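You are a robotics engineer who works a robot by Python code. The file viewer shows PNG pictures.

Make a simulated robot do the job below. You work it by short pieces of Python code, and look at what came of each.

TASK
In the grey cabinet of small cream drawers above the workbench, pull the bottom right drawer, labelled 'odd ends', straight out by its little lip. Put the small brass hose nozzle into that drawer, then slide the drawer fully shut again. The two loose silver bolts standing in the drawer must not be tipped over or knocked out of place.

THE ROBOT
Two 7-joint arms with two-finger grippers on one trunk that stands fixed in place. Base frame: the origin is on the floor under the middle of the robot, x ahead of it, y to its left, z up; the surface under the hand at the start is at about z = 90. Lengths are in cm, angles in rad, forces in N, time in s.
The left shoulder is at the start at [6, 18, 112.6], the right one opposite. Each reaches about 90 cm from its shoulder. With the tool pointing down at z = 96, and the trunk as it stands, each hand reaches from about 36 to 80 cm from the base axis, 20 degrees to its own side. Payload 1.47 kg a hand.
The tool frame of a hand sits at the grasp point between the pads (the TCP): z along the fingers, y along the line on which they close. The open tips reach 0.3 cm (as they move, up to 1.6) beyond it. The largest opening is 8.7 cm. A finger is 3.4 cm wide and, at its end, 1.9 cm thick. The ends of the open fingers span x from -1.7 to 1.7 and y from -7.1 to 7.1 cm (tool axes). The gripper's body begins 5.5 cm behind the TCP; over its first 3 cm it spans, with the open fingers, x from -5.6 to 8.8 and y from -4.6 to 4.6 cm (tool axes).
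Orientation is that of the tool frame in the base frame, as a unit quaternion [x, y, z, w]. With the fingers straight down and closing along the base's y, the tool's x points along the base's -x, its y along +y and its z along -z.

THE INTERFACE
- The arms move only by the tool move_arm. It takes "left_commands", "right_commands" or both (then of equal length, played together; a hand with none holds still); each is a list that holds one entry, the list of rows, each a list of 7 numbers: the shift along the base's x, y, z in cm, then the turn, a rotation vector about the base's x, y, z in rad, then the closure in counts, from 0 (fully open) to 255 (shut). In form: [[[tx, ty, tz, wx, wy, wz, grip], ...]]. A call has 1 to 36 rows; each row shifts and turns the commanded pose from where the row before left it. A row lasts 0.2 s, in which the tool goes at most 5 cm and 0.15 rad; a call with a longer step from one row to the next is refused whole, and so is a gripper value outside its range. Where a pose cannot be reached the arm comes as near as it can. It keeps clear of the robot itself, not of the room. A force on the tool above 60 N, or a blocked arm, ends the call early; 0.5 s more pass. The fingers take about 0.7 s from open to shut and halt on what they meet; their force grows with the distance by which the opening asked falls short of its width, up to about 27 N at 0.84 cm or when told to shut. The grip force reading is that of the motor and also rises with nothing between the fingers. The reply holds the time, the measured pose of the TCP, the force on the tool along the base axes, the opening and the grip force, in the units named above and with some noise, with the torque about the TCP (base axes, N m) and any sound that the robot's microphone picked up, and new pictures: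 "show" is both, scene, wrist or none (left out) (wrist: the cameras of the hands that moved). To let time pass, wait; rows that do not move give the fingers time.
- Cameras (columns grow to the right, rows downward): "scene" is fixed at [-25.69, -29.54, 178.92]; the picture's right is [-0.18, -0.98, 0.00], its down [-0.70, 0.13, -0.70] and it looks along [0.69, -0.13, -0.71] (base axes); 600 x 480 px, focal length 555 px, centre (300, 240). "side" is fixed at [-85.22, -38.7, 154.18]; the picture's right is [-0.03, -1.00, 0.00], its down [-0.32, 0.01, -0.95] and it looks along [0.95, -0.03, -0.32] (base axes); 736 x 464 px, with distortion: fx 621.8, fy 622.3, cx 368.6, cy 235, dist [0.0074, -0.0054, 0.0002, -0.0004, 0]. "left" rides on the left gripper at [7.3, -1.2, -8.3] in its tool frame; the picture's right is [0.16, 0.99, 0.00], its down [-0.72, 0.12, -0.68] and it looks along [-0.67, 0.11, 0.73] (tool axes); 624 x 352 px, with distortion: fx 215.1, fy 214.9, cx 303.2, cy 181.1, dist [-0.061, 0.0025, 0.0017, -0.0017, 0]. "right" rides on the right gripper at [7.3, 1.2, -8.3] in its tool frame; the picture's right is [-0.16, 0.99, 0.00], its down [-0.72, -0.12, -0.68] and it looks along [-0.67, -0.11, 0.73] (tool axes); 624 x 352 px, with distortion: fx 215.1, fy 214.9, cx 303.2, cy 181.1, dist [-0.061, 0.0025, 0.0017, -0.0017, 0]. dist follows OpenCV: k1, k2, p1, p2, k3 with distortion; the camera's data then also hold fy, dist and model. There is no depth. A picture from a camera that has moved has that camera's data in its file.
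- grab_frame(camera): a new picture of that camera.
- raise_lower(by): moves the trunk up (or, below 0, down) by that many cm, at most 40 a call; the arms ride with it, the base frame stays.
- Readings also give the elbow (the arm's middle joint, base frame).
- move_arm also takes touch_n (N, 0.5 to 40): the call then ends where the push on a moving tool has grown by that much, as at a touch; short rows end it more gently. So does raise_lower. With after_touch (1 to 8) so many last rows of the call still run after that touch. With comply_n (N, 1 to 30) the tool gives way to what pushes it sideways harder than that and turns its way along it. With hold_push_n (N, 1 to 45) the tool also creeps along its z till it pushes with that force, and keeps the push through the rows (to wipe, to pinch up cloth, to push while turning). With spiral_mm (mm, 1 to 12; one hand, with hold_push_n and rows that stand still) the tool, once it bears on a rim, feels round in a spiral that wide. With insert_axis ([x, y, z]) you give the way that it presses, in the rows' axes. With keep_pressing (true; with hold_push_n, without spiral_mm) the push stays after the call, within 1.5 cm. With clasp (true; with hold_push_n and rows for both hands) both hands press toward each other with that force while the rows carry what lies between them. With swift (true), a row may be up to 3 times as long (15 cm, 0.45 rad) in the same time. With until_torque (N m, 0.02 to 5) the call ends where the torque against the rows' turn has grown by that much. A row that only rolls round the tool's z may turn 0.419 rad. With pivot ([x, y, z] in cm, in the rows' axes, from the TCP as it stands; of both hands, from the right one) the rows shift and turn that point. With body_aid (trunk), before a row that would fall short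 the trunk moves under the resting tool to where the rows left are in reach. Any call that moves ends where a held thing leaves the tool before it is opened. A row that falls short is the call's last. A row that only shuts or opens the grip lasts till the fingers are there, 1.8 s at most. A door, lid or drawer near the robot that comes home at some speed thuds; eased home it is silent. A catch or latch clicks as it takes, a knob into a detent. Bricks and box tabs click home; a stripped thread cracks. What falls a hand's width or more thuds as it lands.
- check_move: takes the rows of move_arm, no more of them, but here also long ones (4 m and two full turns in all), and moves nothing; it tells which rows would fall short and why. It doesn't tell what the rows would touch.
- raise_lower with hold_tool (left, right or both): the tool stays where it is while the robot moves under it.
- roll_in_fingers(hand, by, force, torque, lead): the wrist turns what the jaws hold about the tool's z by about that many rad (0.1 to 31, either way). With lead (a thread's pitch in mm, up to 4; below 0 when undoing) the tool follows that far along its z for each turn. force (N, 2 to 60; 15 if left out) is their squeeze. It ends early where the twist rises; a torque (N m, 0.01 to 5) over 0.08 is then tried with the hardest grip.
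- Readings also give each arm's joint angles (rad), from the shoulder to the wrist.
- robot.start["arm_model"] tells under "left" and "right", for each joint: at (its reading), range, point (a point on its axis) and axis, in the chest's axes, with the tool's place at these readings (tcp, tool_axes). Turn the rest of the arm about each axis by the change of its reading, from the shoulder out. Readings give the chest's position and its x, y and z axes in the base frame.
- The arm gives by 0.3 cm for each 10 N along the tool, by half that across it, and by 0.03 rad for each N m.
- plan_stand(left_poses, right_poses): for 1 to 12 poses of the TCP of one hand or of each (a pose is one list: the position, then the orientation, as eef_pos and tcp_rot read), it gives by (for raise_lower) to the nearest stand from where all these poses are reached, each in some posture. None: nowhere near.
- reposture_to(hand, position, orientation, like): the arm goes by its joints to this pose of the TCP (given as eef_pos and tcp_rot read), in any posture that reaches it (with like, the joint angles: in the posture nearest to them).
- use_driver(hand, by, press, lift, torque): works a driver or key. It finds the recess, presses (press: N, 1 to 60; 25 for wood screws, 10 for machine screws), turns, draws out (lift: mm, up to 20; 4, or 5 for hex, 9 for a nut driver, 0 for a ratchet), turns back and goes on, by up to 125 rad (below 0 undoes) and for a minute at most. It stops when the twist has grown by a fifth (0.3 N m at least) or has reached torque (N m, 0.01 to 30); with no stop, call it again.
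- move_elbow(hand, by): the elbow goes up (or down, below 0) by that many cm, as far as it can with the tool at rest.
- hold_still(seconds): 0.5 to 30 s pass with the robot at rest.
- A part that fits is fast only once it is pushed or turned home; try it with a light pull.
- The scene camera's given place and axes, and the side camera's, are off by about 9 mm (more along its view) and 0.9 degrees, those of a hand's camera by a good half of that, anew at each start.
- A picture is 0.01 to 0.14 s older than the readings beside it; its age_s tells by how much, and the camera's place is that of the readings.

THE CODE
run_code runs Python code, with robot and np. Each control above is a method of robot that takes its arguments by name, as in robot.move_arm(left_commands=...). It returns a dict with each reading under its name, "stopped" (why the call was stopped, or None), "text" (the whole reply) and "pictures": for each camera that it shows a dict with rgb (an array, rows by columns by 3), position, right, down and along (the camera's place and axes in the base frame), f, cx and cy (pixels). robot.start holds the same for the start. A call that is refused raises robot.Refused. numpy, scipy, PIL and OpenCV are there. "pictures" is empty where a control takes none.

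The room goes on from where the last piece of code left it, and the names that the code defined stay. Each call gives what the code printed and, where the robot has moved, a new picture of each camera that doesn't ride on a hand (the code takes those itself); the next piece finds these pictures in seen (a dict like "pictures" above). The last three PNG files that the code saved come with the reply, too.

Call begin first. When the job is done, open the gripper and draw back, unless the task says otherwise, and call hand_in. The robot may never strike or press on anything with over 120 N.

Request:
begin()

```text
The code runs in /workdir/runs/start0.
t: 0.0
left_eef_pos: [46.11, -6.12, 127.86]
left_tcp_rot: [0.0, 1.0, 0.0, 0.001]
left_force: [0.5, -0.1, -0.1]
left_torque: [0.01, 0.02, 0.0]
left_width: 8.68
left_gripper_force: 0.0
left_joint angles: [-0.675, 0.468, 0.052, 1.412, -0.284, 1.503, 0.778]
left_elbow: [21.43, 17.01, 145.82]
right_eef_pos: [42.63, -51.04, 121.61]
right_tcp_rot: [0.001, 1.0, 0.0, 0.0]
right_force: [-0.1, 0.0, 0.3]
right_torque: [-0.02, 0.01, -0.02]
right_width: 8.71
right_gripper_force: 0.1
right_joint angles: [1.004, 0.157, 0.555, 1.475, -0.403, 1.384, -0.414]
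right_elbow: [12.53, -36.05, 143.62]
trunk travel left (down, up): [-12.5, 10.5]
chest position: [3.11, -0.06, 112.62]
chest axes: [[1.0, -0.0002, 0.0], [0.0002, 1.0, 0.0], [0.0, 0.0, 1.0]]
at 0 s; pictures: scene, side
```

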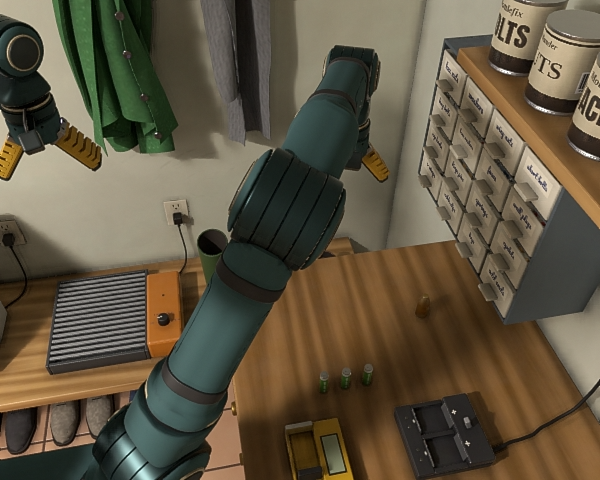

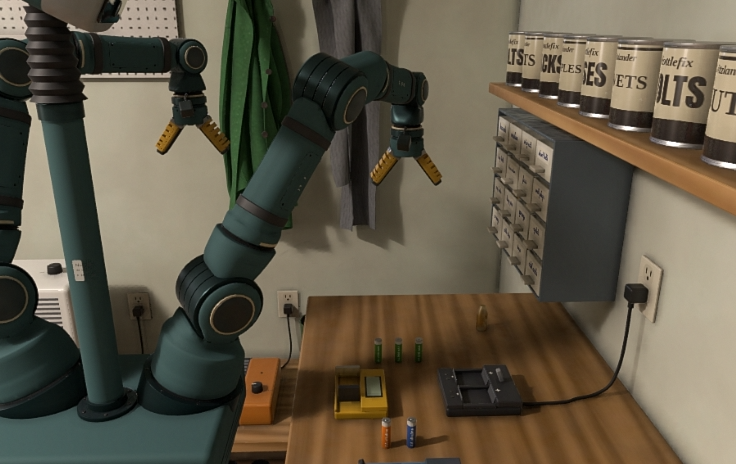

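```python
from PIL import Image
import cv2, json
print({k:(v if k not in('pictures','text') else None) for k,v in robot.start.items()})
for k,p in robot.start['pictures'].items():
    print(k,{a:b for a,b in p.items() if a!='rgb'})
def save(p,name,scale=1,crop=None):
    im=Image.fromarray(np.asarray(p['rgb'] if isinstance(p,dict) else p).astype(np.uint8))
    if crop: im=im.crop(crop)
    if scale!=1: im=im.resize((int(im.width*scale),int(im.height*scale)),Image.LANCZOS)
    im.save(name)
save(robot.start['pictures']['scene'],'a.png',4,(380,20,600,340))
r=robot.grab_frame(camera='right')
print(r.keys())
print({a:b for a,b in r['pictures']['right'].items() if a!='rgb'})
save(r['pictures']['right'],'b.png',2)
save(robot.start['pictures']['side'],'c.png',4,(440,80,660,350))
```

```text
{'stopped': None, 'text': None, 't': 0.0, 'left_eef_pos': [46.11, -6.12, 127.86], 'left_tcp_rot': [0.0, 1.0, 0.0, 0.001], 'left_force': [0.5, -0.1, -0.1], 'left_torque': [0.01, 0.02, 0.0], 'left_width': 8.68, 'left_gripper_force': 0.0, 'left_joint angles': [-0.675, 0.468, 0.052, 1.412, -0.284, 1.503, 0.778], 'left_elbow': [21.43, 17.01, 145.82], 'right_eef_pos': [42.63, -51.04, 121.61], 'right_tcp_rot': [0.001, 1.0, 0.0, 0.0], 'right_force': [-0.1, 0.0, 0.3], 'right_torque': [-0.02, 0.01, -0.02], 'right_width': 8.71, 'right_gripper_force': 0.1, 'right_joint angles': [1.004, 0.157, 0.555, 1.475, -0.403, 1.384, -0.414], 'right_elbow': [12.53, -36.05, 143.62], 'trunk travel left (down, up)': [-12.5, 10.5], 'chest position': [3.11, -0.06, 112.62], 'chest axes': [[1.0, -0.0002, 0.0], [0.0002, 1.0, 0.0], [0.0, 0.0, 1.0]], 'pictures': None, 'arm_model': {'left': {'at': [-0.67544, 0.46757, 0.05219, 1.41232, -0.28379, 1.50308, 0.77824], 'range': [[-2.25147, 2.25147], [-1.46608, 2.05949], [-2.56563,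 2.56563], [0.03491, 2.56563], [-2.86234, 2.86234], [-2.00713, 2.00713], [-3.00197, 3.00197]], 'point': [[3.0, 12.29, -15.56], [3.0, 17.97, 0.0], [6.84, 18.42, 10.21], [18.29, 16.79, 33.22], [26.84, 9.83, 36.09], [43.07, -6.17, 34.55], [43.08, -6.17, 27.55]], 'axis': [[0.0, 0.3429, 0.9394], [0.6252, 0.7331, -0.2676], [-0.3518, -0.0414, -0.9352], [0.6606, 0.6968, -0.2793], [-0.7104, 0.7006, 0.0674], [0.7022, 0.712, 0.0001], [-0.0003, 0.0002, 1.0]], 'slides': [False, False, False, False, False, False, False], 'tcp': [43.08, -6.18, 15.31], 'tool_axes': [[-1.0, 0.0002, -0.0003], [0.0002, 1.0, -0.0002], [0.0003, -0.0002, -1.0]]}, 'right': {'at': [1.00339, 0.15725, 0.55554, 1.47498, -0.40247, 1.38474, -0.41364], 'range': [[-2.25147, 2.25147], [-1.46608, 2.05949], [-2.56563, 2.56563], [0.03491, 2.56563], [-2.86234, 2.86234], [-2.00713, 2.00713], [-3.00197, 3.00197]], 'point': [[3.0, -12.29, -15.56], [3.0, -17.97, 0.0], [3.92, -23.02, 9.64], [9.42, -36.14, 31.11], [19.09, -41.99, 32.52], [39.65, -51.03, 28.29], [39.65, -51.03, 21.29]], 'axis': [[0.0, 0.3429, -0.9394], [0.8433, 0.5049, 0.1843], [0.0842, -0.4627, 0.8825], [0.4365, 0.8133, 0.3848], [0.8997, -0.3955, -0.1848], [0.4024, 0.9155, -0.0002], [0.0001, -0.0002, -1.0]], 'slides': [False, False, False, False, False, False, False], 'tcp': [39.65, -51.03, 9.05], 'tool_axes': [[-1.0, 0.0004, -0.0001], [0.0004, 1.0, -0.0002], [0.0001, -0.0002, -1.0]]}}}
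scene {'position': array([-25.69, -29.54, 178.92]), 'right': array([-0.1812, -0.9835,  0.    ]), 'down': array([-0.6986,  0.1287, -0.7038]), 'along': array([ 0.6922, -0.1275, -0.7104]), 'f': 555.0, 'cx': 300.0, 'cy': 240.0, 'age_s': 0.106}
right {'position': array([ 35.34, -49.8 , 129.89]), 'right': array([ 1.574e-01,  9.875e-01, -1.000e-04]), 'down': array([ 0.7228, -0.1151,  0.6814]), 'along': array([ 0.6729, -0.1074, -0.7319]), 'f': 215.1, 'cx': 303.2, 'cy': 181.1, 'fy': 214.9, 'dist': array([-0.061 ,  0.0025,  0.0017, -0.0017,  0.    ]), 'model': 'radial', 'age_s': 0.047}
left {'position': array([ 38.73,  -7.43, 136.25]), 'right': array([-0.1576,  0.9875, -0.001 ]), 'down': array([0.7244, 0.1163, 0.6795]), 'along': array([ 0.6711,  0.1063, -0.7336]), 'f': 215.1, 'cx': 303.2, 'cy': 181.1, 'fy': 214.9, 'dist': array([-0.061 ,  0.0025,  0.0017, -0.0017,  0.    ]), 'model': 'radial', 'age_s': 0.026}
side {'position': array([-85.22, -38.7 , 154.18]), 'right': array([-0.0324, -0.9995,  0.    ]), 'down': array([-0.3239,  0.0105, -0.946 ]), 'along': array([ 0.9455, -0.0306, -0.3241]), 'f': 621.8, 'cx': 368.6, 'cy': 235.0, 'fy': 622.3, 'dist': array([ 0.0074, -0.0054,  0.0002, -0.0004,  0.    ]), 'model': 'radial', 'age_s': 0.123}
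dict_keys(['stopped', 'text', 'taken', 'pictures'])
{'position': array([ 35.34, -49.8 , 129.89]), 'right': array([ 1.574e-01,  9.875e-01, -1.000e-04]), 'down': array([ 0.7228, -0.1151,  0.6814]), 'along': array([ 0.6729, -0.1074, -0.7319]), 'f': 215.1, 'cx': 303.2, 'cy': 181.1, 'fy': 214.9, 'dist': array([-0.061 ,  0.0025,  0.0017, -0.0017,  0.    ]), 'model': 'radial', 'age_s': 0.047}
at 0 s; pictures: a.png, b.png, c.png
```

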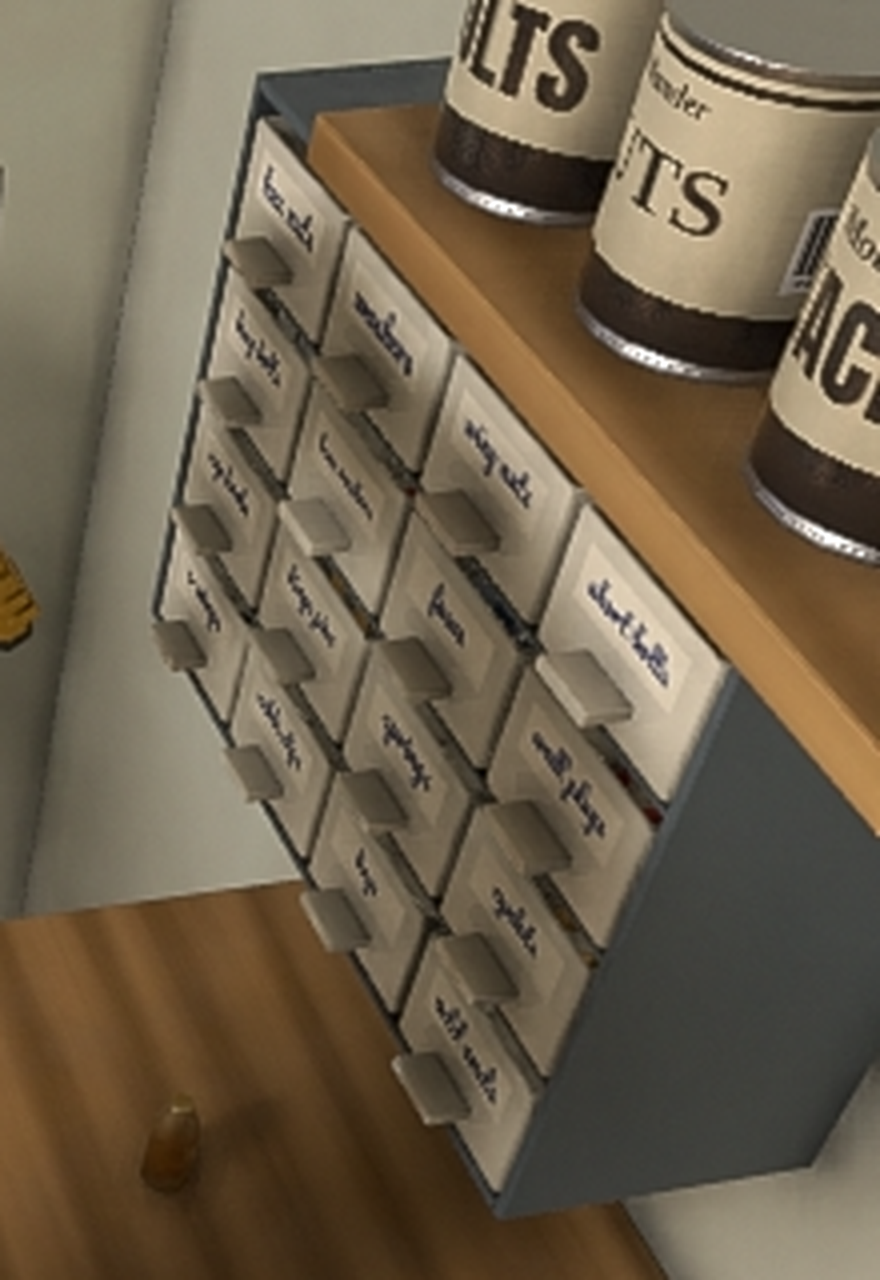

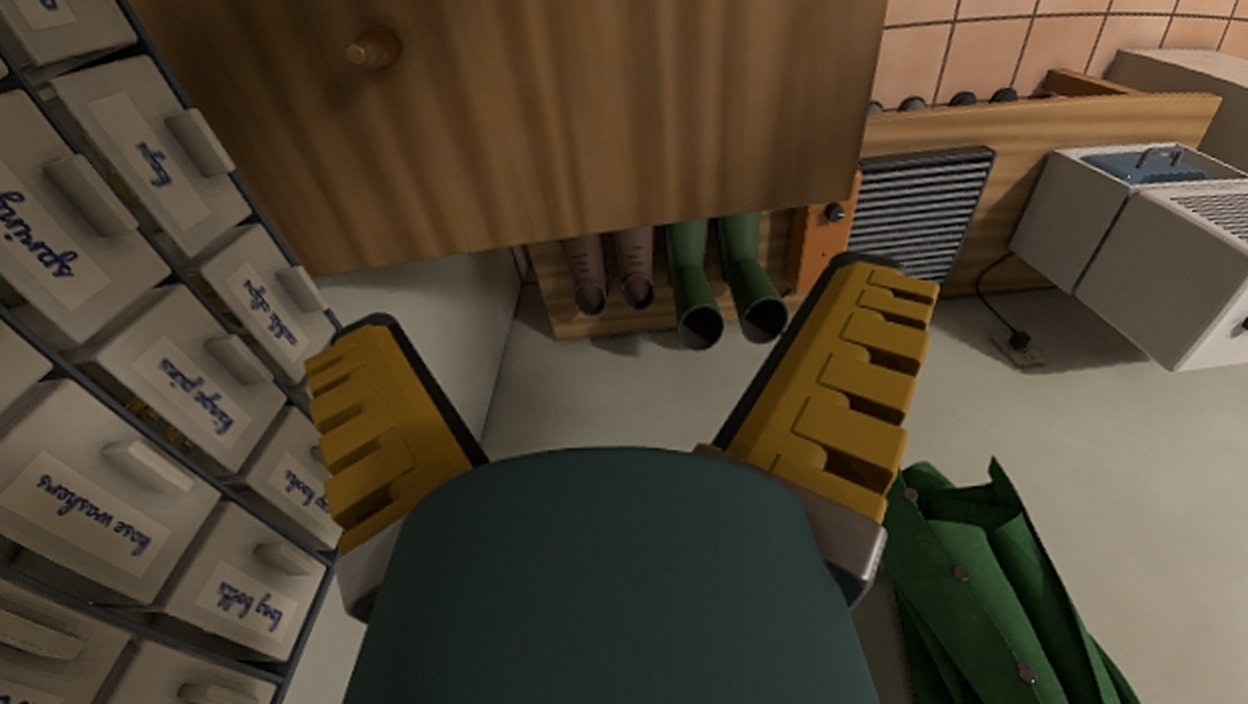

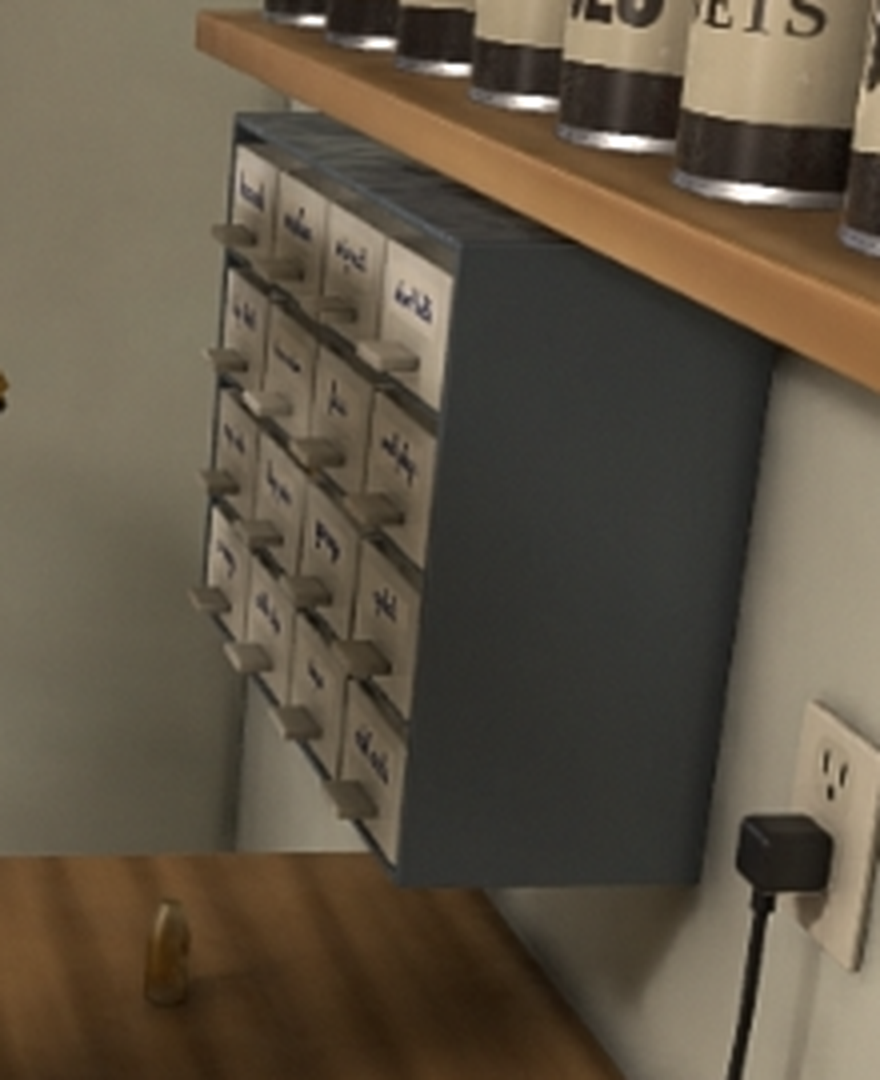

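```python
from scipy.spatial.transform import Rotation as Rot
def ray(p,u,v):
    fx=p['f'];fy=p.get('fy',fx)
    K=np.array([[fx,0,p['cx']],[0,fy,p['cy']],[0,0,1.]])
    d=np.array(p.get('dist',np.zeros(5)),float)
    xy=cv2.undistortPointsIter(np.array([[[u,v]]],float),K,d,None,None,(3,100,1e-9))[0,0]
    w=xy[0]*np.array(p['right'])+xy[1]*np.array(p['down'])+np.array(p['along'])
    return np.array(p['position'],float),w/np.linalg.norm(w)
def proj(p,X):
    X=np.atleast_2d(X)-np.array(p['position'])
    c=np.stack([X@np.array(p['right']),X@np.array(p['down']),X@np.array(p['along'])],1)
    fx=p['f'];fy=p.get('fy',fx)
    K=np.array([[fx,0,p['cx']],[0,fy,p['cy']],[0,0,1.]])
    return cv2.projectPoints(c,np.zeros(3),np.zeros(3),K,np.array(p.get('dist',np.zeros(5)),float))[0][:,0]
def tri(*obs):
    A=np.zeros((3,3));b=np.zeros(3);rs=[]
    for p,u,v in obs:
        o,d=ray(p,u,v);M=np.eye(3)-np.outer(d,d);A+=M;b+=M@o;rs.append((o,M))
    X=np.linalg.solve(A,b)
    return X.round(2),[round(float(np.linalg.norm(M@(X-o))),2) for o,M in rs]
def plane(p,u,v,ax,val):
    o,d=ray(p,u,v);return (o+d*(val-o[ax])/d[ax]).round(2)
S=robot.start['pictures']['scene'];D=robot.start['pictures']['side'];R0=r['pictures']['right']
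sc=lambda x,y:(S,380+x/4-.5,20+y/4-.5)
sd=lambda x,y:(D,440+x/4-.5,80+y/4-.5)
print('noz base',tri(sc(170,1170),sd(166,995),(R0,190,23)))
print('noz top',tri(sc(182,1103),sd(170,903),(R0,178,26)))
print('cab bottom front near',tri(sc(498,1218),sd(398,885)))
print('cab bottom back near',tri(sc(812,1166),sd(700,883)))
print('cab top front far',tri(sc(258,73),sd(236,115)))
print('cab bot front far',tri(sc(152,615),sd(205,595)))
print('lip',tri(sc(430,1088),sd(350,797)))
print('lip keys',tri(sc(335,920),sd(295,720),(R0,100,70)))
print('drawer top near',tri(sc(545,1085),sd(410,725)))
print('drawer top far',tri(sc(440,935),sd(350,680)))
print('shelf corner',tri(sc(318,115),sd(197,12)))
print('battery',tri((S,367,366),(D,419,340)),tri((S,323,375),(D,378,340)))
for z in (88,90): print(plane(S,422,314,2,z),plane(S,243,270,2,z),plane(S,243,470,2,z),plane(S,450,243,2,z))
```

```text
noz base (array([ 36.11, -66.69,  90.74]), [1.12, 0.54, 0.59])
noz top (array([ 36.  , -66.32,  96.21]), [1.08, 0.8, 0.29])
cab bottom front near (array([ 22.77, -74.17, 103.07]), [0.9, 0.9])
cab bottom back near (array([ 23.16, -89.02, 102.68]), [0.98, 0.98])
cab top front far (array([ 64.48, -73.65, 133.98]), [1.18, 1.18])
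cab bot front far (array([ 62.85, -73.04, 104.33]), [1.43, 1.43])
lip (array([ 28.32, -73.11, 105.28]), [0.99, 0.99])
lip keys (array([ 37.75, -72.59, 105.83]), [1.01, 1.06, 0.15])
drawer top near (array([ 23.42, -74.24, 111.03]), [0.9, 0.9])
drawer top far (array([ 32.81, -74.16, 109.89]), [0.79, 0.79])
shelf corner (array([ 45.12, -66.84, 141.85]), [0.96, 0.96])
battery (array([ 24.13, -51.44,  94.42]), [0.81, 0.81]) (array([ 23.42, -43.33,  95.01]), [0.75, 0.75])
[ 37.53 -66.45  88.  ] [ 56.07 -31.91  88.  ] [ 12.54 -27.1   88.  ] [ 55.71 -79.52  88.  ]
[ 36.14 -65.64  90.  ] [ 54.27 -31.86  90.  ] [ 11.69 -27.16  90.  ] [ 53.92 -78.42  90.  ]
at 0 s; pictures: none, as the robot has not moved
```

```python
st={'last':robot.start,'grip':0}
def pose():
    l=st['last'];return np.array(l['right_eef_pos']),Rot.from_quat(l['right_tcp_rot'])
def show(res):
    print('t',res.get('t'),'stop:',res.get('stopped'),'| pos',res.get('right_eef_pos'),'rot',res.get('right_tcp_rot'),'F',res.get('right_force'),'T',res.get('right_torque'),'w',res.get('right_width'),'gf',res.get('right_gripper_force'),'elbow',res.get('right_elbow'),'q',res.get('right_joint angles'))
    ex={k:v for k,v in res.items() if not k.startswith(('left_','right_','chest','trunk')) and k not in('t','stopped','text','pictures')}
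    if ex: print(ex)
def rows_to(P,Rt=None,grip=None,step=2.5,astep=0.1,start=None,n=None):
    p,R=start or pose()
    if Rt is None: Rt=R
    g=st['grip'] if grip is None else grip
    d=np.array(P,float)-p;w=(Rt*R.inv()).as_rotvec()
    if n is None: n=int(max(1,np.ceil(np.linalg.norm(d)/step),np.ceil(np.linalg.norm(w)/astep)))
    return [[*map(float,d/n),*map(float,w/n),g] for _ in range(n)]
def mv(rows,**kw):
    res=robot.move_arm(right_commands=[rows],**kw)
    st['last']=res;st['grip']=rows[-1][6];show(res);return res
def goto(P,Rt=None,grip=None,step=2.5,astep=0.1,**kw):
    return mv(rows_to(P,Rt,grip,step,astep),**kw)
def ax(x,z):
    x=np.array(x,float);z=np.array(z,float);z/=np.linalg.norm(z);x-=z*(x@z);x/=np.linalg.norm(x)
    return Rot.from_matrix(np.stack([x,np.cross(z,x),z],1))
def cam(c='right'):
    return robot.grab_frame(camera=c)['pictures'][c]
RH=ax([-1,0,0],[0,-1,0])
rw=rows_to([30,-56,112],RH)
print(len(rw))
print(robot.check_move(right_commands=[rw])['text'])
rw2=rw+rows_to([28.3,-73,105.3],RH,start=(np.array([30,-56,112.]),RH))
print(robot.check_move(right_commands=[rw2])['text'])
```

```text
16
every row is in reach
every row is in reach
at 0 s; pictures: scene, side
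```

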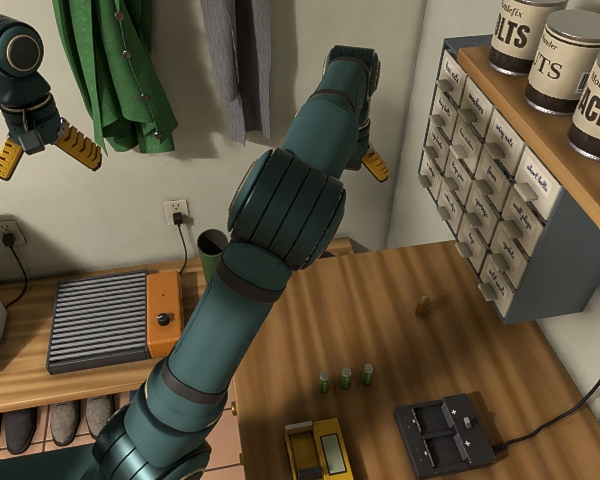

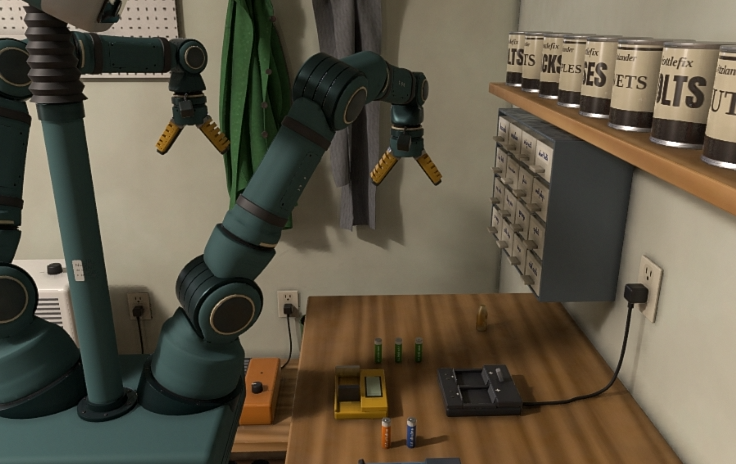

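```python
goto([32,-58,114],RH)
V1=cam();save(V1,'a.png',2)
```

```text
t 3.7 stop: None | pos [32.11, -57.99, 113.94] rot [-0.002, 0.708, -0.706, 0.0] F [-0.3, 0.4, 1.1] T [0.02, -0.02, 0.01] w 8.71 gf 0.1 elbow [13.11, -38.42, 142.07] q [1.045, 0.229, 0.447, 2.37, -2.32, 1.632, 1.058]
{"right joints allow a turn about the tool's z of": [1.92, -4.014]}
at 4 s; pictures: scene, side, a.png
```

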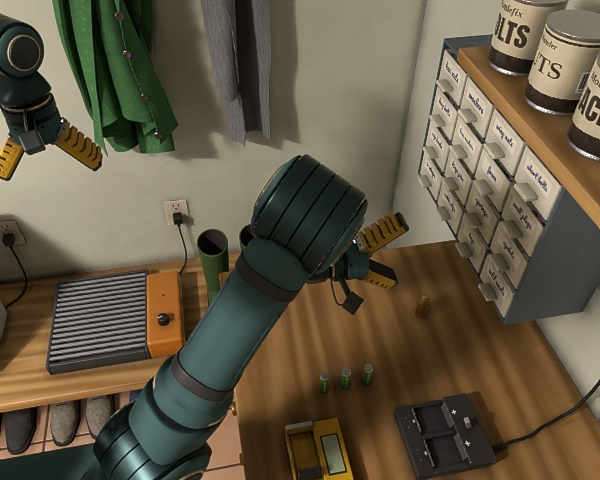

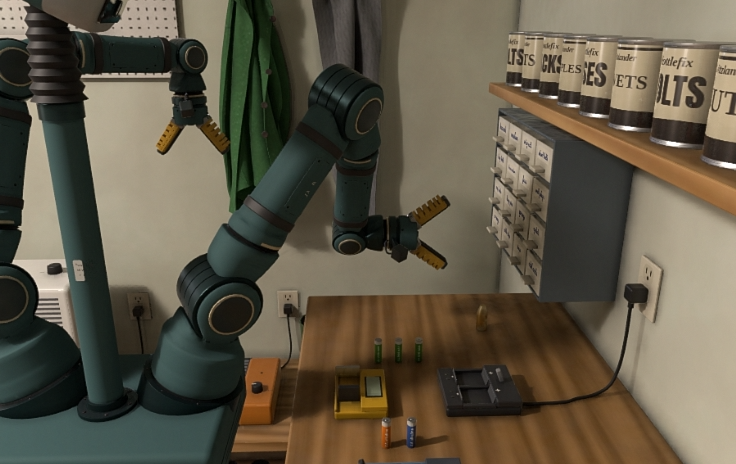

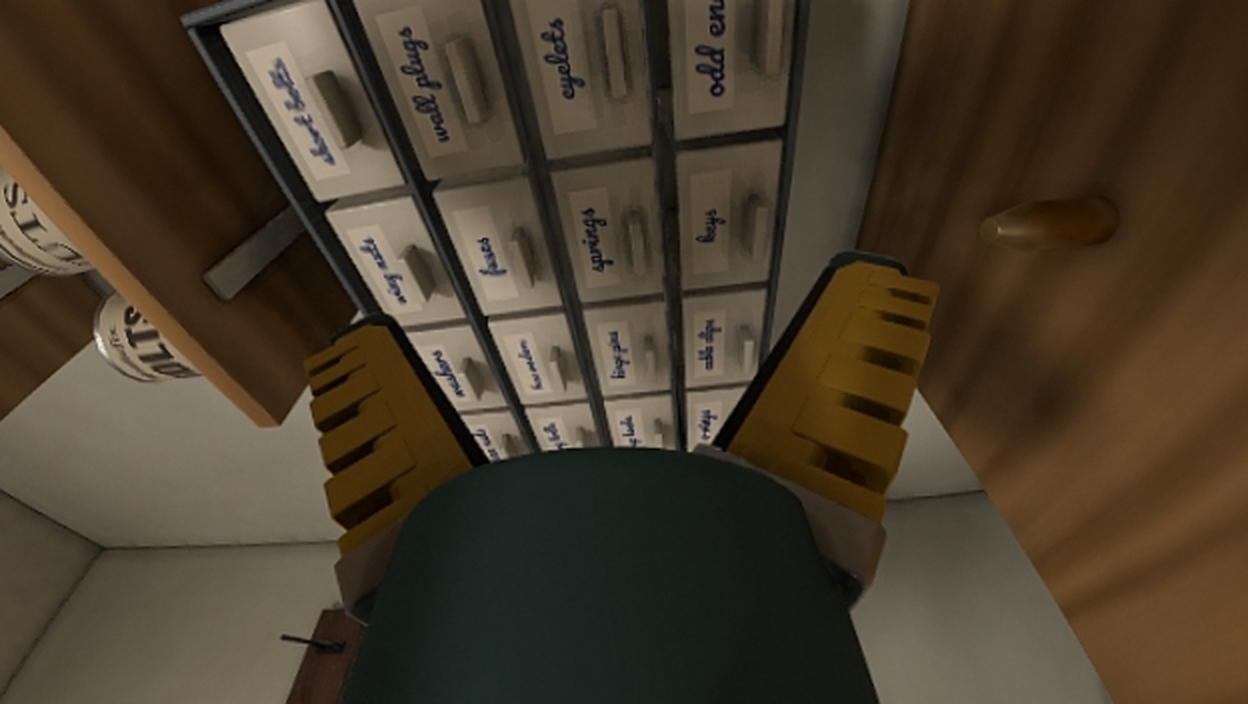

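```python
goto([26,-64,110],RH,grip=170)
V2=cam();save(V2,'a.png',2)
goto([28,-67,105.5],RH,grip=170)
V3=cam();save(V3,'b.png',2)
```

```text
t 4.9 stop: None | pos [25.74, -64.2, 109.89] rot [0.001, -0.707, 0.707, 0.002] F [0.4, -0.2, 0.1] T [0.0, 0.01, -0.06] w 3.07 gf 4.9 elbow [11.71, -40.88, 140.37] q [1.194, 0.274, 0.298, 2.363, -2.559, 1.545, 1.201]
{"right joints allow a turn about the tool's z of": [1.92, -4.363]}
t 6.0 stop: None | pos [28.18, -66.91, 105.63] rot [-0.004, -0.706, 0.708, 0.0] F [-0.1, -0.5, -0.2] T [0.02, 0.01, 0.01] w 3.07 gf 4.6 elbow [13.95, -44.65, 136.2] q [1.176, 0.44, 0.272, 2.225, -2.594, 1.578, 1.206]
{"right joints allow a turn about the tool's z of": [2.269, -5.934]}
at 6 s; pictures: scene, side, a.png, b.png
```

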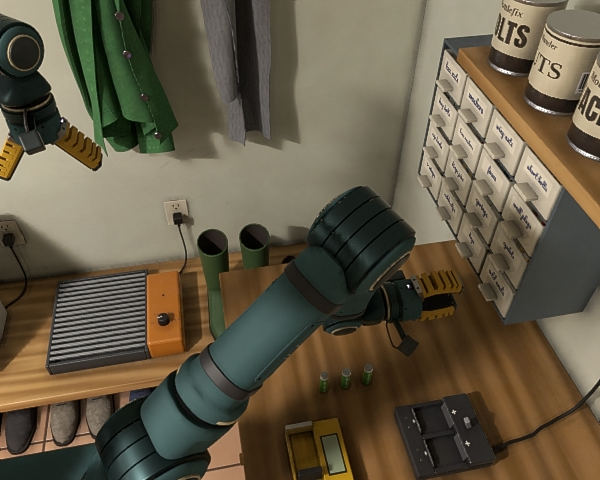

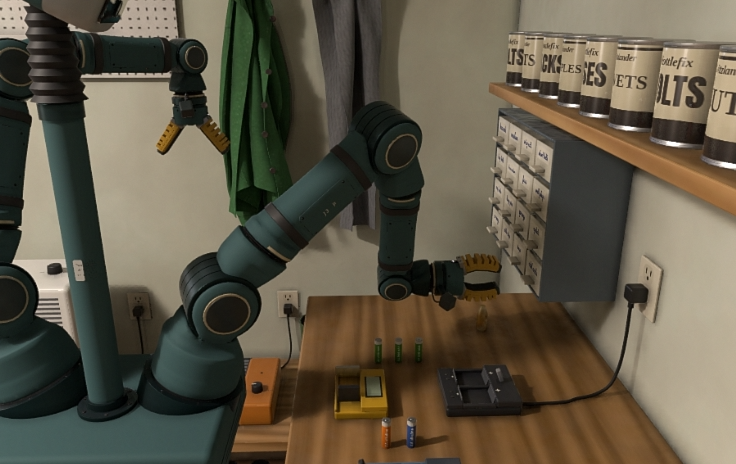

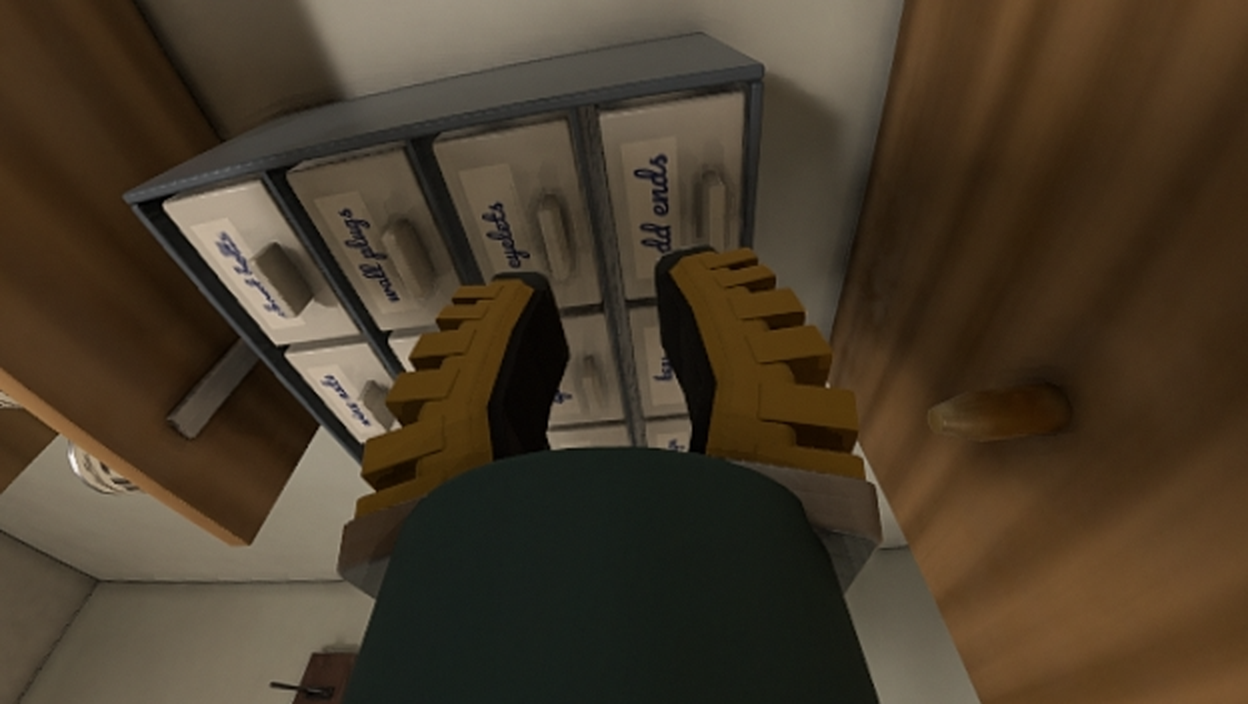

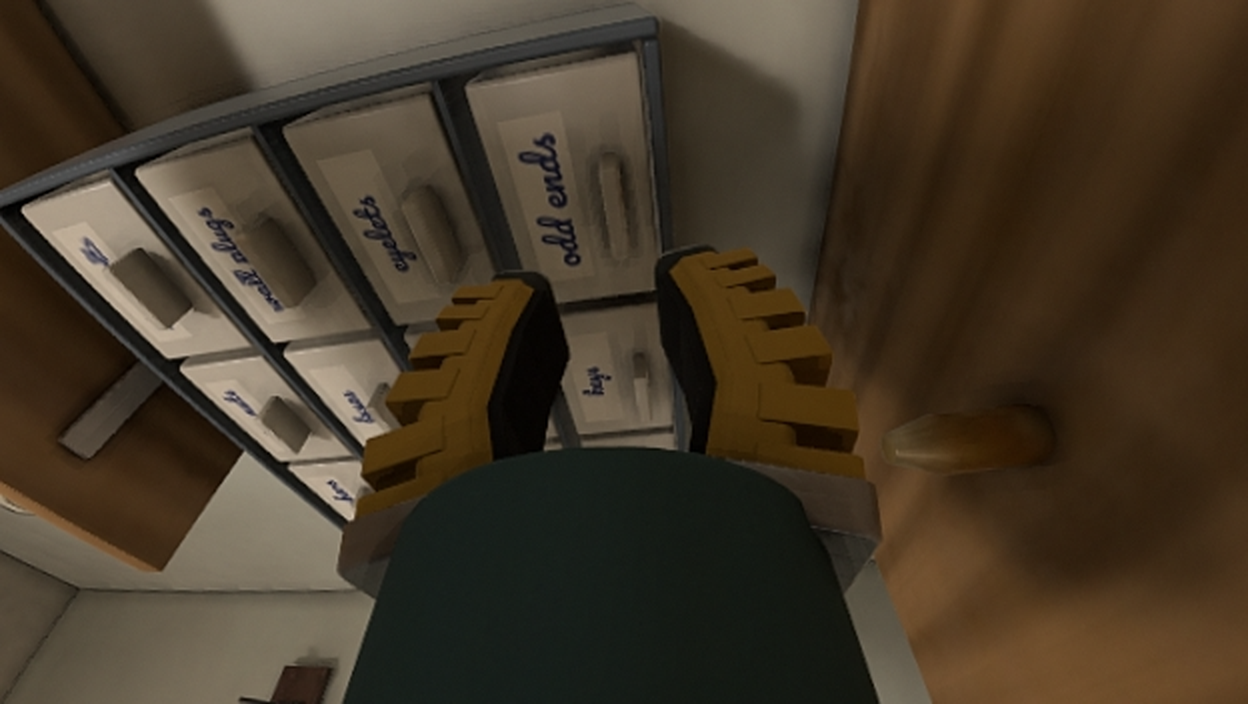

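```python
from PIL import ImageDraw
def zoom(p,box,s,name=None,gain=1.0,pts=None,grid=10):
    a=np.clip(np.asarray(p['rgb']).astype(float)*gain,0,255).astype(np.uint8)
    im=Image.fromarray(a).crop(box);im=im.resize((im.width*s,im.height*s),Image.BICUBIC)
    d=ImageDraw.Draw(im)
    if grid:
        for u in range((box[0]//grid+1)*grid,box[2],grid):
            x=(u-box[0]+.5)*s;d.line([x,0,x,6],fill='yellow');d.text((x+2,6),str(u),fill='yellow')
        for v in range((box[1]//grid+1)*grid,box[3],grid):
            y=(v-box[1]+.5)*s;d.line([0,y,6,y],fill='yellow');d.text((8,y-4),str(v),fill='yellow')
        for u in range((box[0]//grid+1)*grid,box[2],grid):
            for v in range((box[1]//grid+1)*grid,box[3],grid):
                x=(u-box[0]+.5)*s;y=(v-box[1]+.5)*s;d.point([(x,y),(x+1,y),(x,y+1),(x+1,y+1)],fill='cyan')
    if pts is not None:
        for u,v in proj(p,np.array(pts,float)):
            x=(u-box[0]+.5)*s;y=(v-box[1]+.5)*s;d.ellipse([x-3,y-3,x+3,y+3],outline='red')
    if name: im.save(name)
    return im
zoom(V1,(300,0,420,130),7,'a.png',1.7)
zoom(V2,(270,10,400,165),7,'b.png',1.7)
zoom(V3,(220,0,350,165),7,'c.png',1.7)
for V in (V1,V2,V3): print(V['position'],V['age_s'])
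```

```text
[ 24.65 -49.77 112.72] 0.028
[ 18.49 -55.87 108.69] 0.043
[ 20.8  -58.64 104.32] 0.03
at 6 s; pictures: a.png, b.png, c.png
```

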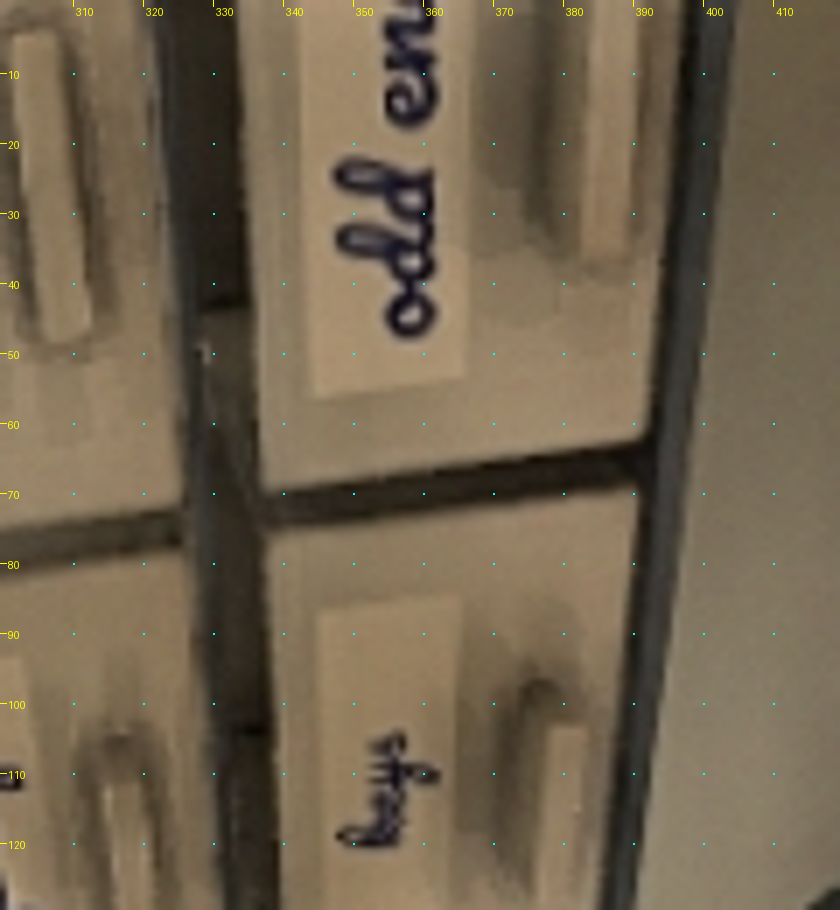

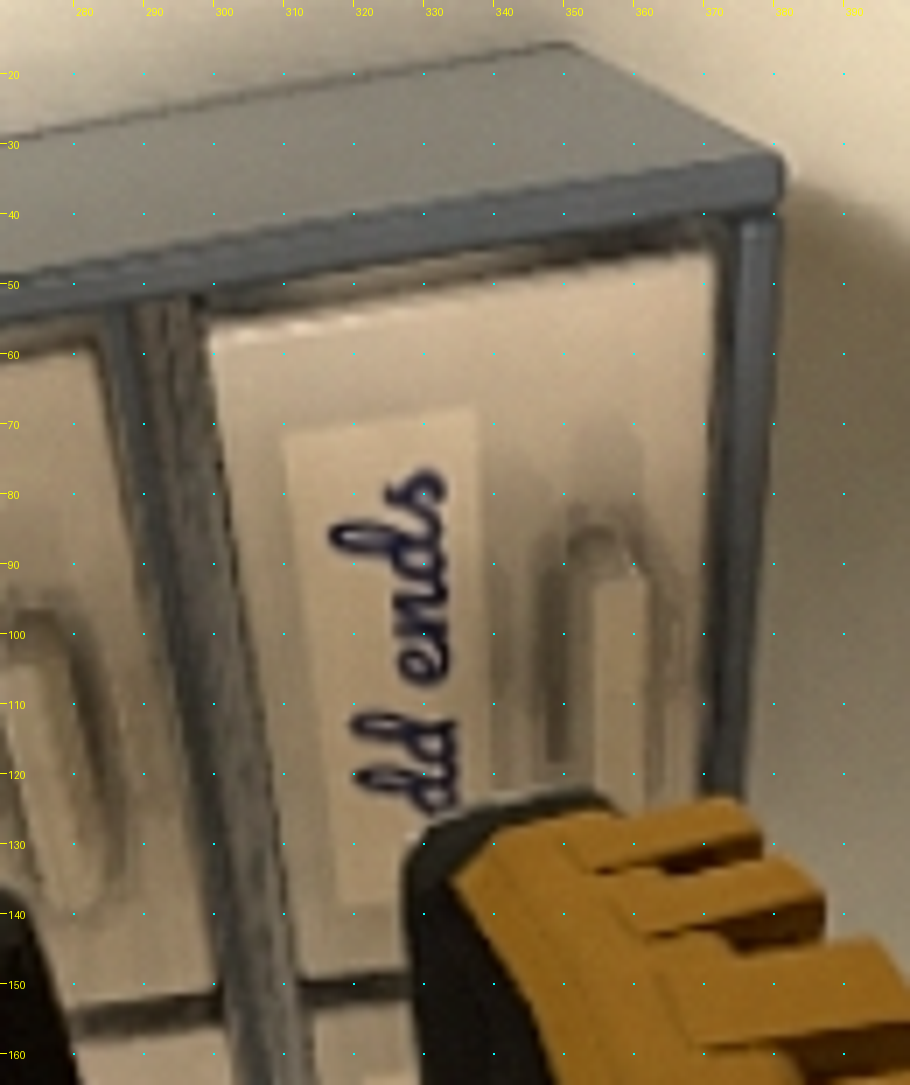

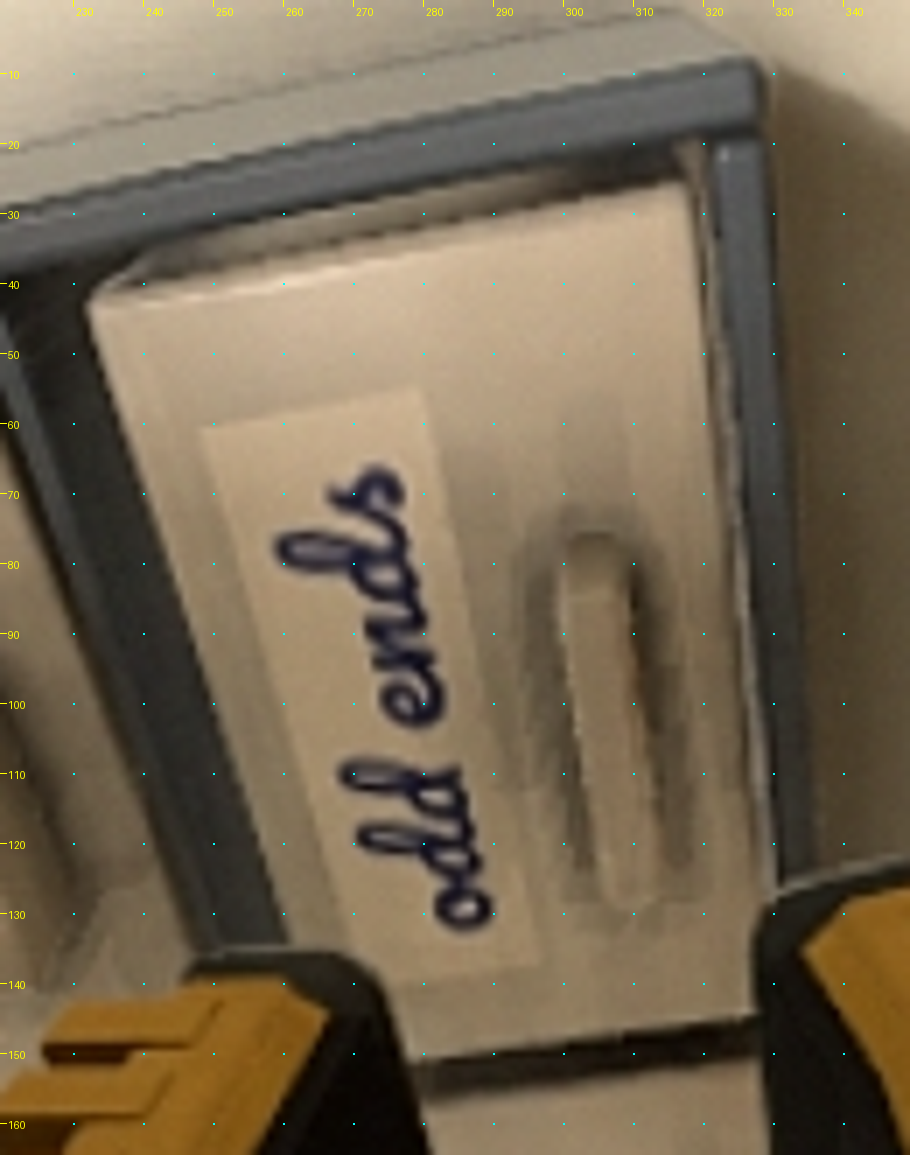

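```python
print('label near top',tri((V2,310,71.5),(V3,248,61)))
print('label near bot',tri((V2,337,67.5),(V3,279.3,54.7)))
print('label far top',tri((V1,344.3,56.5),(V2,318,139.5),(V3,271.5,140.5)))
print('label far bot',tri((V1,366,53.3),(V3,296.5,137.5)))
print('front near top',tri((V2,299,56),(V3,232,42)))
print('front near bot',tri((V2,371.5,45.3),(V3,317.5,25.3)))
print('front far top',tri((V1,337,69.8),(V2,312,149.5)))
print('front far bot',tri((V1,392,62.3),(V3,327,144.5)))
print('lip near front',tri((V2,358,92.3),(V3,304.3,84)))
print('lip far front',tri((V1,385.7,36.5),(V3,309.5,129.5)))
print('lip near root',tri((V2,354,85.5),(V3,304,76)))
print('cab corner',tri((V2,381,31.5),(V3,327.5,8)))
print('cab back corner',tri((V2,350.5,15.5),(V3,315,0.5)))
print('noz top',tri((V1,495,115),(V2,467,210),(V3,444,223),(R0,178,26)))
print('noz base',tri((V1,548,109),(V2,525,203),(V3,516,217),(R0,190,23)))
print('shelf corner',tri((V1,138,213),(V2,124,272),(V3,80,285)))
print('bracket',tri((V1,112,150),(V2,95,219),(V3,43,229)))
print('cab top corner',tri((V1,90,9),(V2,62,97)))
```

```text
label near top (array([ 23.99, -75.86, 109.  ]), [0.01, 0.01])
label near bot (array([ 23.99, -75.84, 106.65]), [0.0, 0.0])
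label far top (array([ 30.97, -75.92, 109.09]), [0.0, 0.03, 0.02])
label far bot (array([ 30.97, -75.87, 106.72]), [0.01, 0.01])
front near top (array([ 22.62, -75.92, 109.73]), [0.0, 0.0])
front near bot (array([ 22.65, -75.9 , 103.72]), [0.01, 0.01])
front far top (array([ 32.32, -76.12, 109.93]), [0.02, 0.02])
front far bot (array([ 32.14, -75.66, 103.94]), [0.1, 0.1])
lip near front (array([ 25.84, -74.33, 105.14]), [0.01, 0.01])
lip far front (array([ 29.21, -73.85, 105.29]), [0.02, 0.02])
lip near root (array([ 25.83, -76.09, 105.16]), [0.02, 0.02])
cab corner (array([ 21.79, -76.11, 102.94]), [0.0, 0.0])
cab back corner (array([ 21.6 , -88.98, 103.21]), [0.01, 0.01])
noz top (array([ 35.69, -67.81,  95.87]), [0.23, 0.37, 0.44, 0.93])
noz base (array([ 35.9 , -68.13,  90.11]), [0.19, 0.22, 0.1, 0.49])
shelf corner (array([ 45.23, -69.27, 140.81]), [0.1, 0.1, 0.03])
bracket (array([ 35.97, -72.31, 139.82]), [0.09, 0.08, 0.0])
cab top corner (array([ 21.68, -76.43, 134.38]), [0.09, 0.09])
at 6 s; pictures: none, as the robot has not moved
```

```python
p,R=pose()
print(proj(V3,p+R.apply([[1.7,-1.535,1.3],[1.7,1.535,1.3],[-1.7,-1.535,1.3],[-1.7,1.535,1.3],[0,0,0]])))
zoom(V3,(200,110,400,240),6,'a.png',2.5,pts=p+R.apply([[1.7,-1.535,1.3],[1.7,1.535,1.3],[-1.7,-1.535,1.3],[-1.7,1.535,1.3],[0,0,0]]))
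# symmetric finger features: two rays to mirrored points give y offset
def inv_sym(V,p,R,a,b):
    o,d1=ray(V,*a);_,d2=ray(V,*b)
    o=R.inv().apply(o-p);d1=R.inv().apply(d1);d2=R.inv().apply(d2)
    return o,d1/d1[2],d2/d2[2]
for a,b in [((266,144.5),(334,135.5)),((180,238),(428,216)),((226,147),(376,125.5))]:
    print(inv_sym(V3,p,R,a,b))
zoom(seen['side'],(440,230,560,340),8,'b.png',1.5)
```

```text
[[267.91868522 141.96824071]
 [326.94767104 133.77316635]
 [282.4821768  187.82576133]
 [331.7175166  182.16577745]
 [302.28987759 179.18893342]]
(array([ 7.43390795,  1.24475315, -8.23170712]), array([-0.61575491, -0.30638507,  1.        ]), array([-0.61784858,  0.06681799,  1.        ]))
(array([ 7.43390795,  1.24475315, -8.23170712]), array([-1.41748203, -1.3107118 ,  1.        ]), array([-1.43438669,  0.74409517,  1.        ]))
(array([ 7.43390795,  1.24475315, -8.23170712]), array([-0.59478787, -0.53176129,  1.        ]), array([-0.59079195,  0.28669055,  1.        ]))
at 6 s; pictures: a.png, b.png
```

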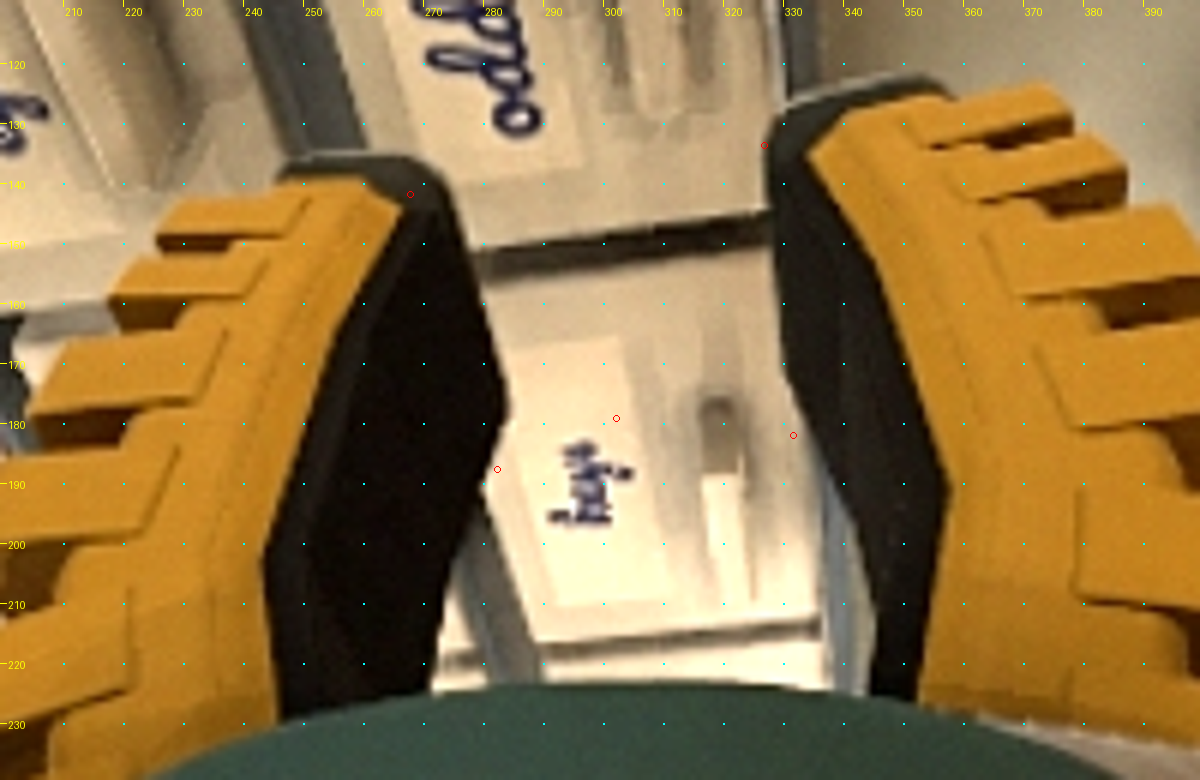

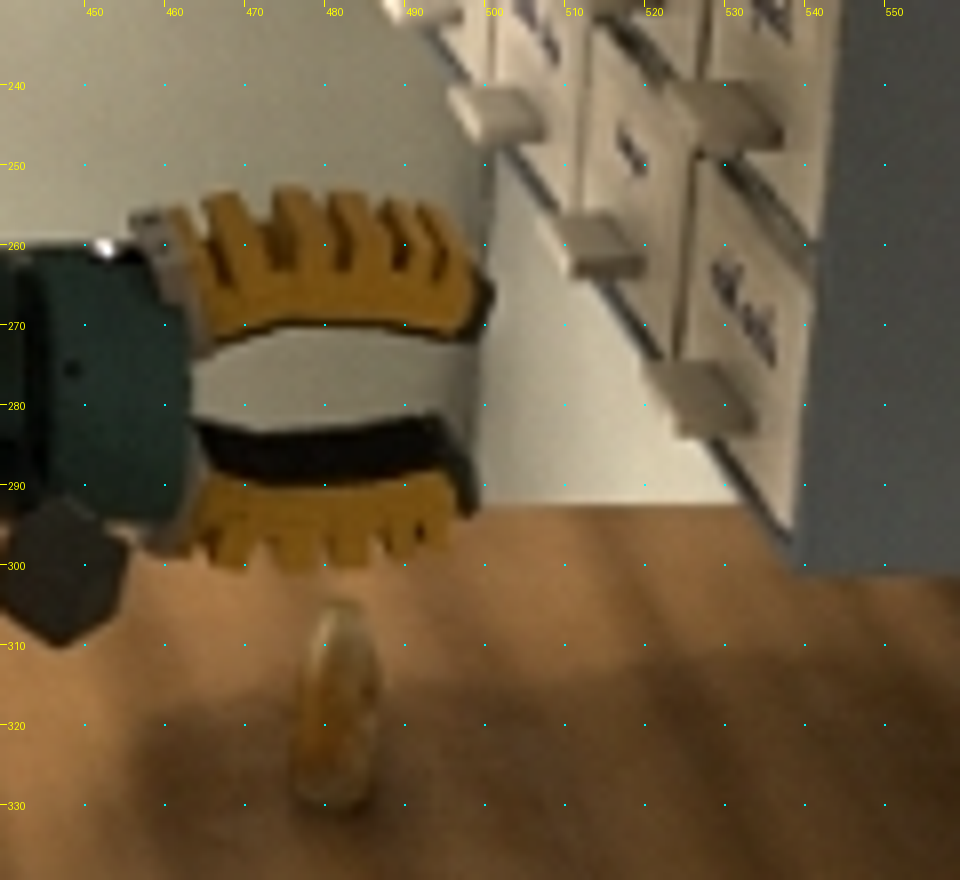

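```python
def still(n=2,grip=None,**kw):
    g=st['grip'] if grip is None else grip
    return mv([[0,0,0,0,0,0,g]]*n,**kw)
still(2,grip=200)
goto([27.5,-70,105.3],RH,step=1)
still(2)
goto([27.5,-72.3,105.3],RH,step=0.3,touch_n=2)
still(2)
V4=cam();zoom(V4,(180,40,420,240),5,'a.png',2)
zoom(cam('side'),(470,230,570,320),9,'b.png',1.5)
zoom(cam('scene'),(430,240,530,330),9,'c.png',1.5)
```

```text
t 6.7 stop: None | pos [28.2, -66.93, 105.6] rot [-0.004, -0.706, 0.708, 0.0] F [0.4, 0.3, -0.8] T [0.0, 0.0, -0.02] w 2.09 gf 4.7 elbow [13.95, -44.65, 136.2] q [1.176, 0.442, 0.271, 2.225, -2.595, 1.578, 1.206]
{"right joints allow a turn about the tool's z of": [2.269, -5.934]}
t 8.0 stop: None | pos [27.56, -70.02, 105.22] rot [0.003, -0.706, 0.709, 0.0] F [0.2, -0.2, 0.0] T [0.01, 0.0, 0.0] w 2.09 gf 5.3 elbow [14.06, -45.08, 135.62] q [1.203, 0.456, 0.237, 2.155, -2.648, 1.504, 1.201]
{"right joints allow a turn about the tool's z of": [2.094, -5.934]}
t 8.5 stop: None | pos [27.56, -70.03, 105.23] rot [0.003, -0.706, 0.708, 0.0] F [0.7, 0.3, 0.0] T [0.01, 0.0, -0.01] w 2.09 gf 4.4 elbow [14.06, -45.08, 135.62] q [1.203, 0.456, 0.237, 2.155, -2.648, 1.504, 1.201]
{"right joints allow a turn about the tool's z of": [2.094, -5.934]}
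t 10.6 stop: None | pos [27.47, -72.18, 105.32] rot [-0.002, 0.709, -0.705, 0.001] F [0.9, -0.1, 0.7] T [0.03, 0.0, -0.03] w 2.09 gf 4.6 elbow [12.85, -45.73, 135.39] q [1.241, 0.466, 0.257, 2.093, -2.667, 1.445, 1.18]
{"right joints allow a turn about the tool's z of": [2.094, -5.934]}
t 11.1 stop: None | pos [27.45, -72.19, 105.32] rot [-0.002, 0.709, -0.705, 0.001] F [-0.2, 0.4, 0.6] T [-0.03, 0.02, -0.01] w 2.09 gf 4.5 elbow [12.85, -45.73, 135.39] q [1.241, 0.466, 0.257, 2.093, -2.667, 1.445, 1.18]
{"right joints allow a turn about the tool's z of": [2.094, -5.934]}
at 11 s; pictures: scene, side, a.png, b.png, c.png
```

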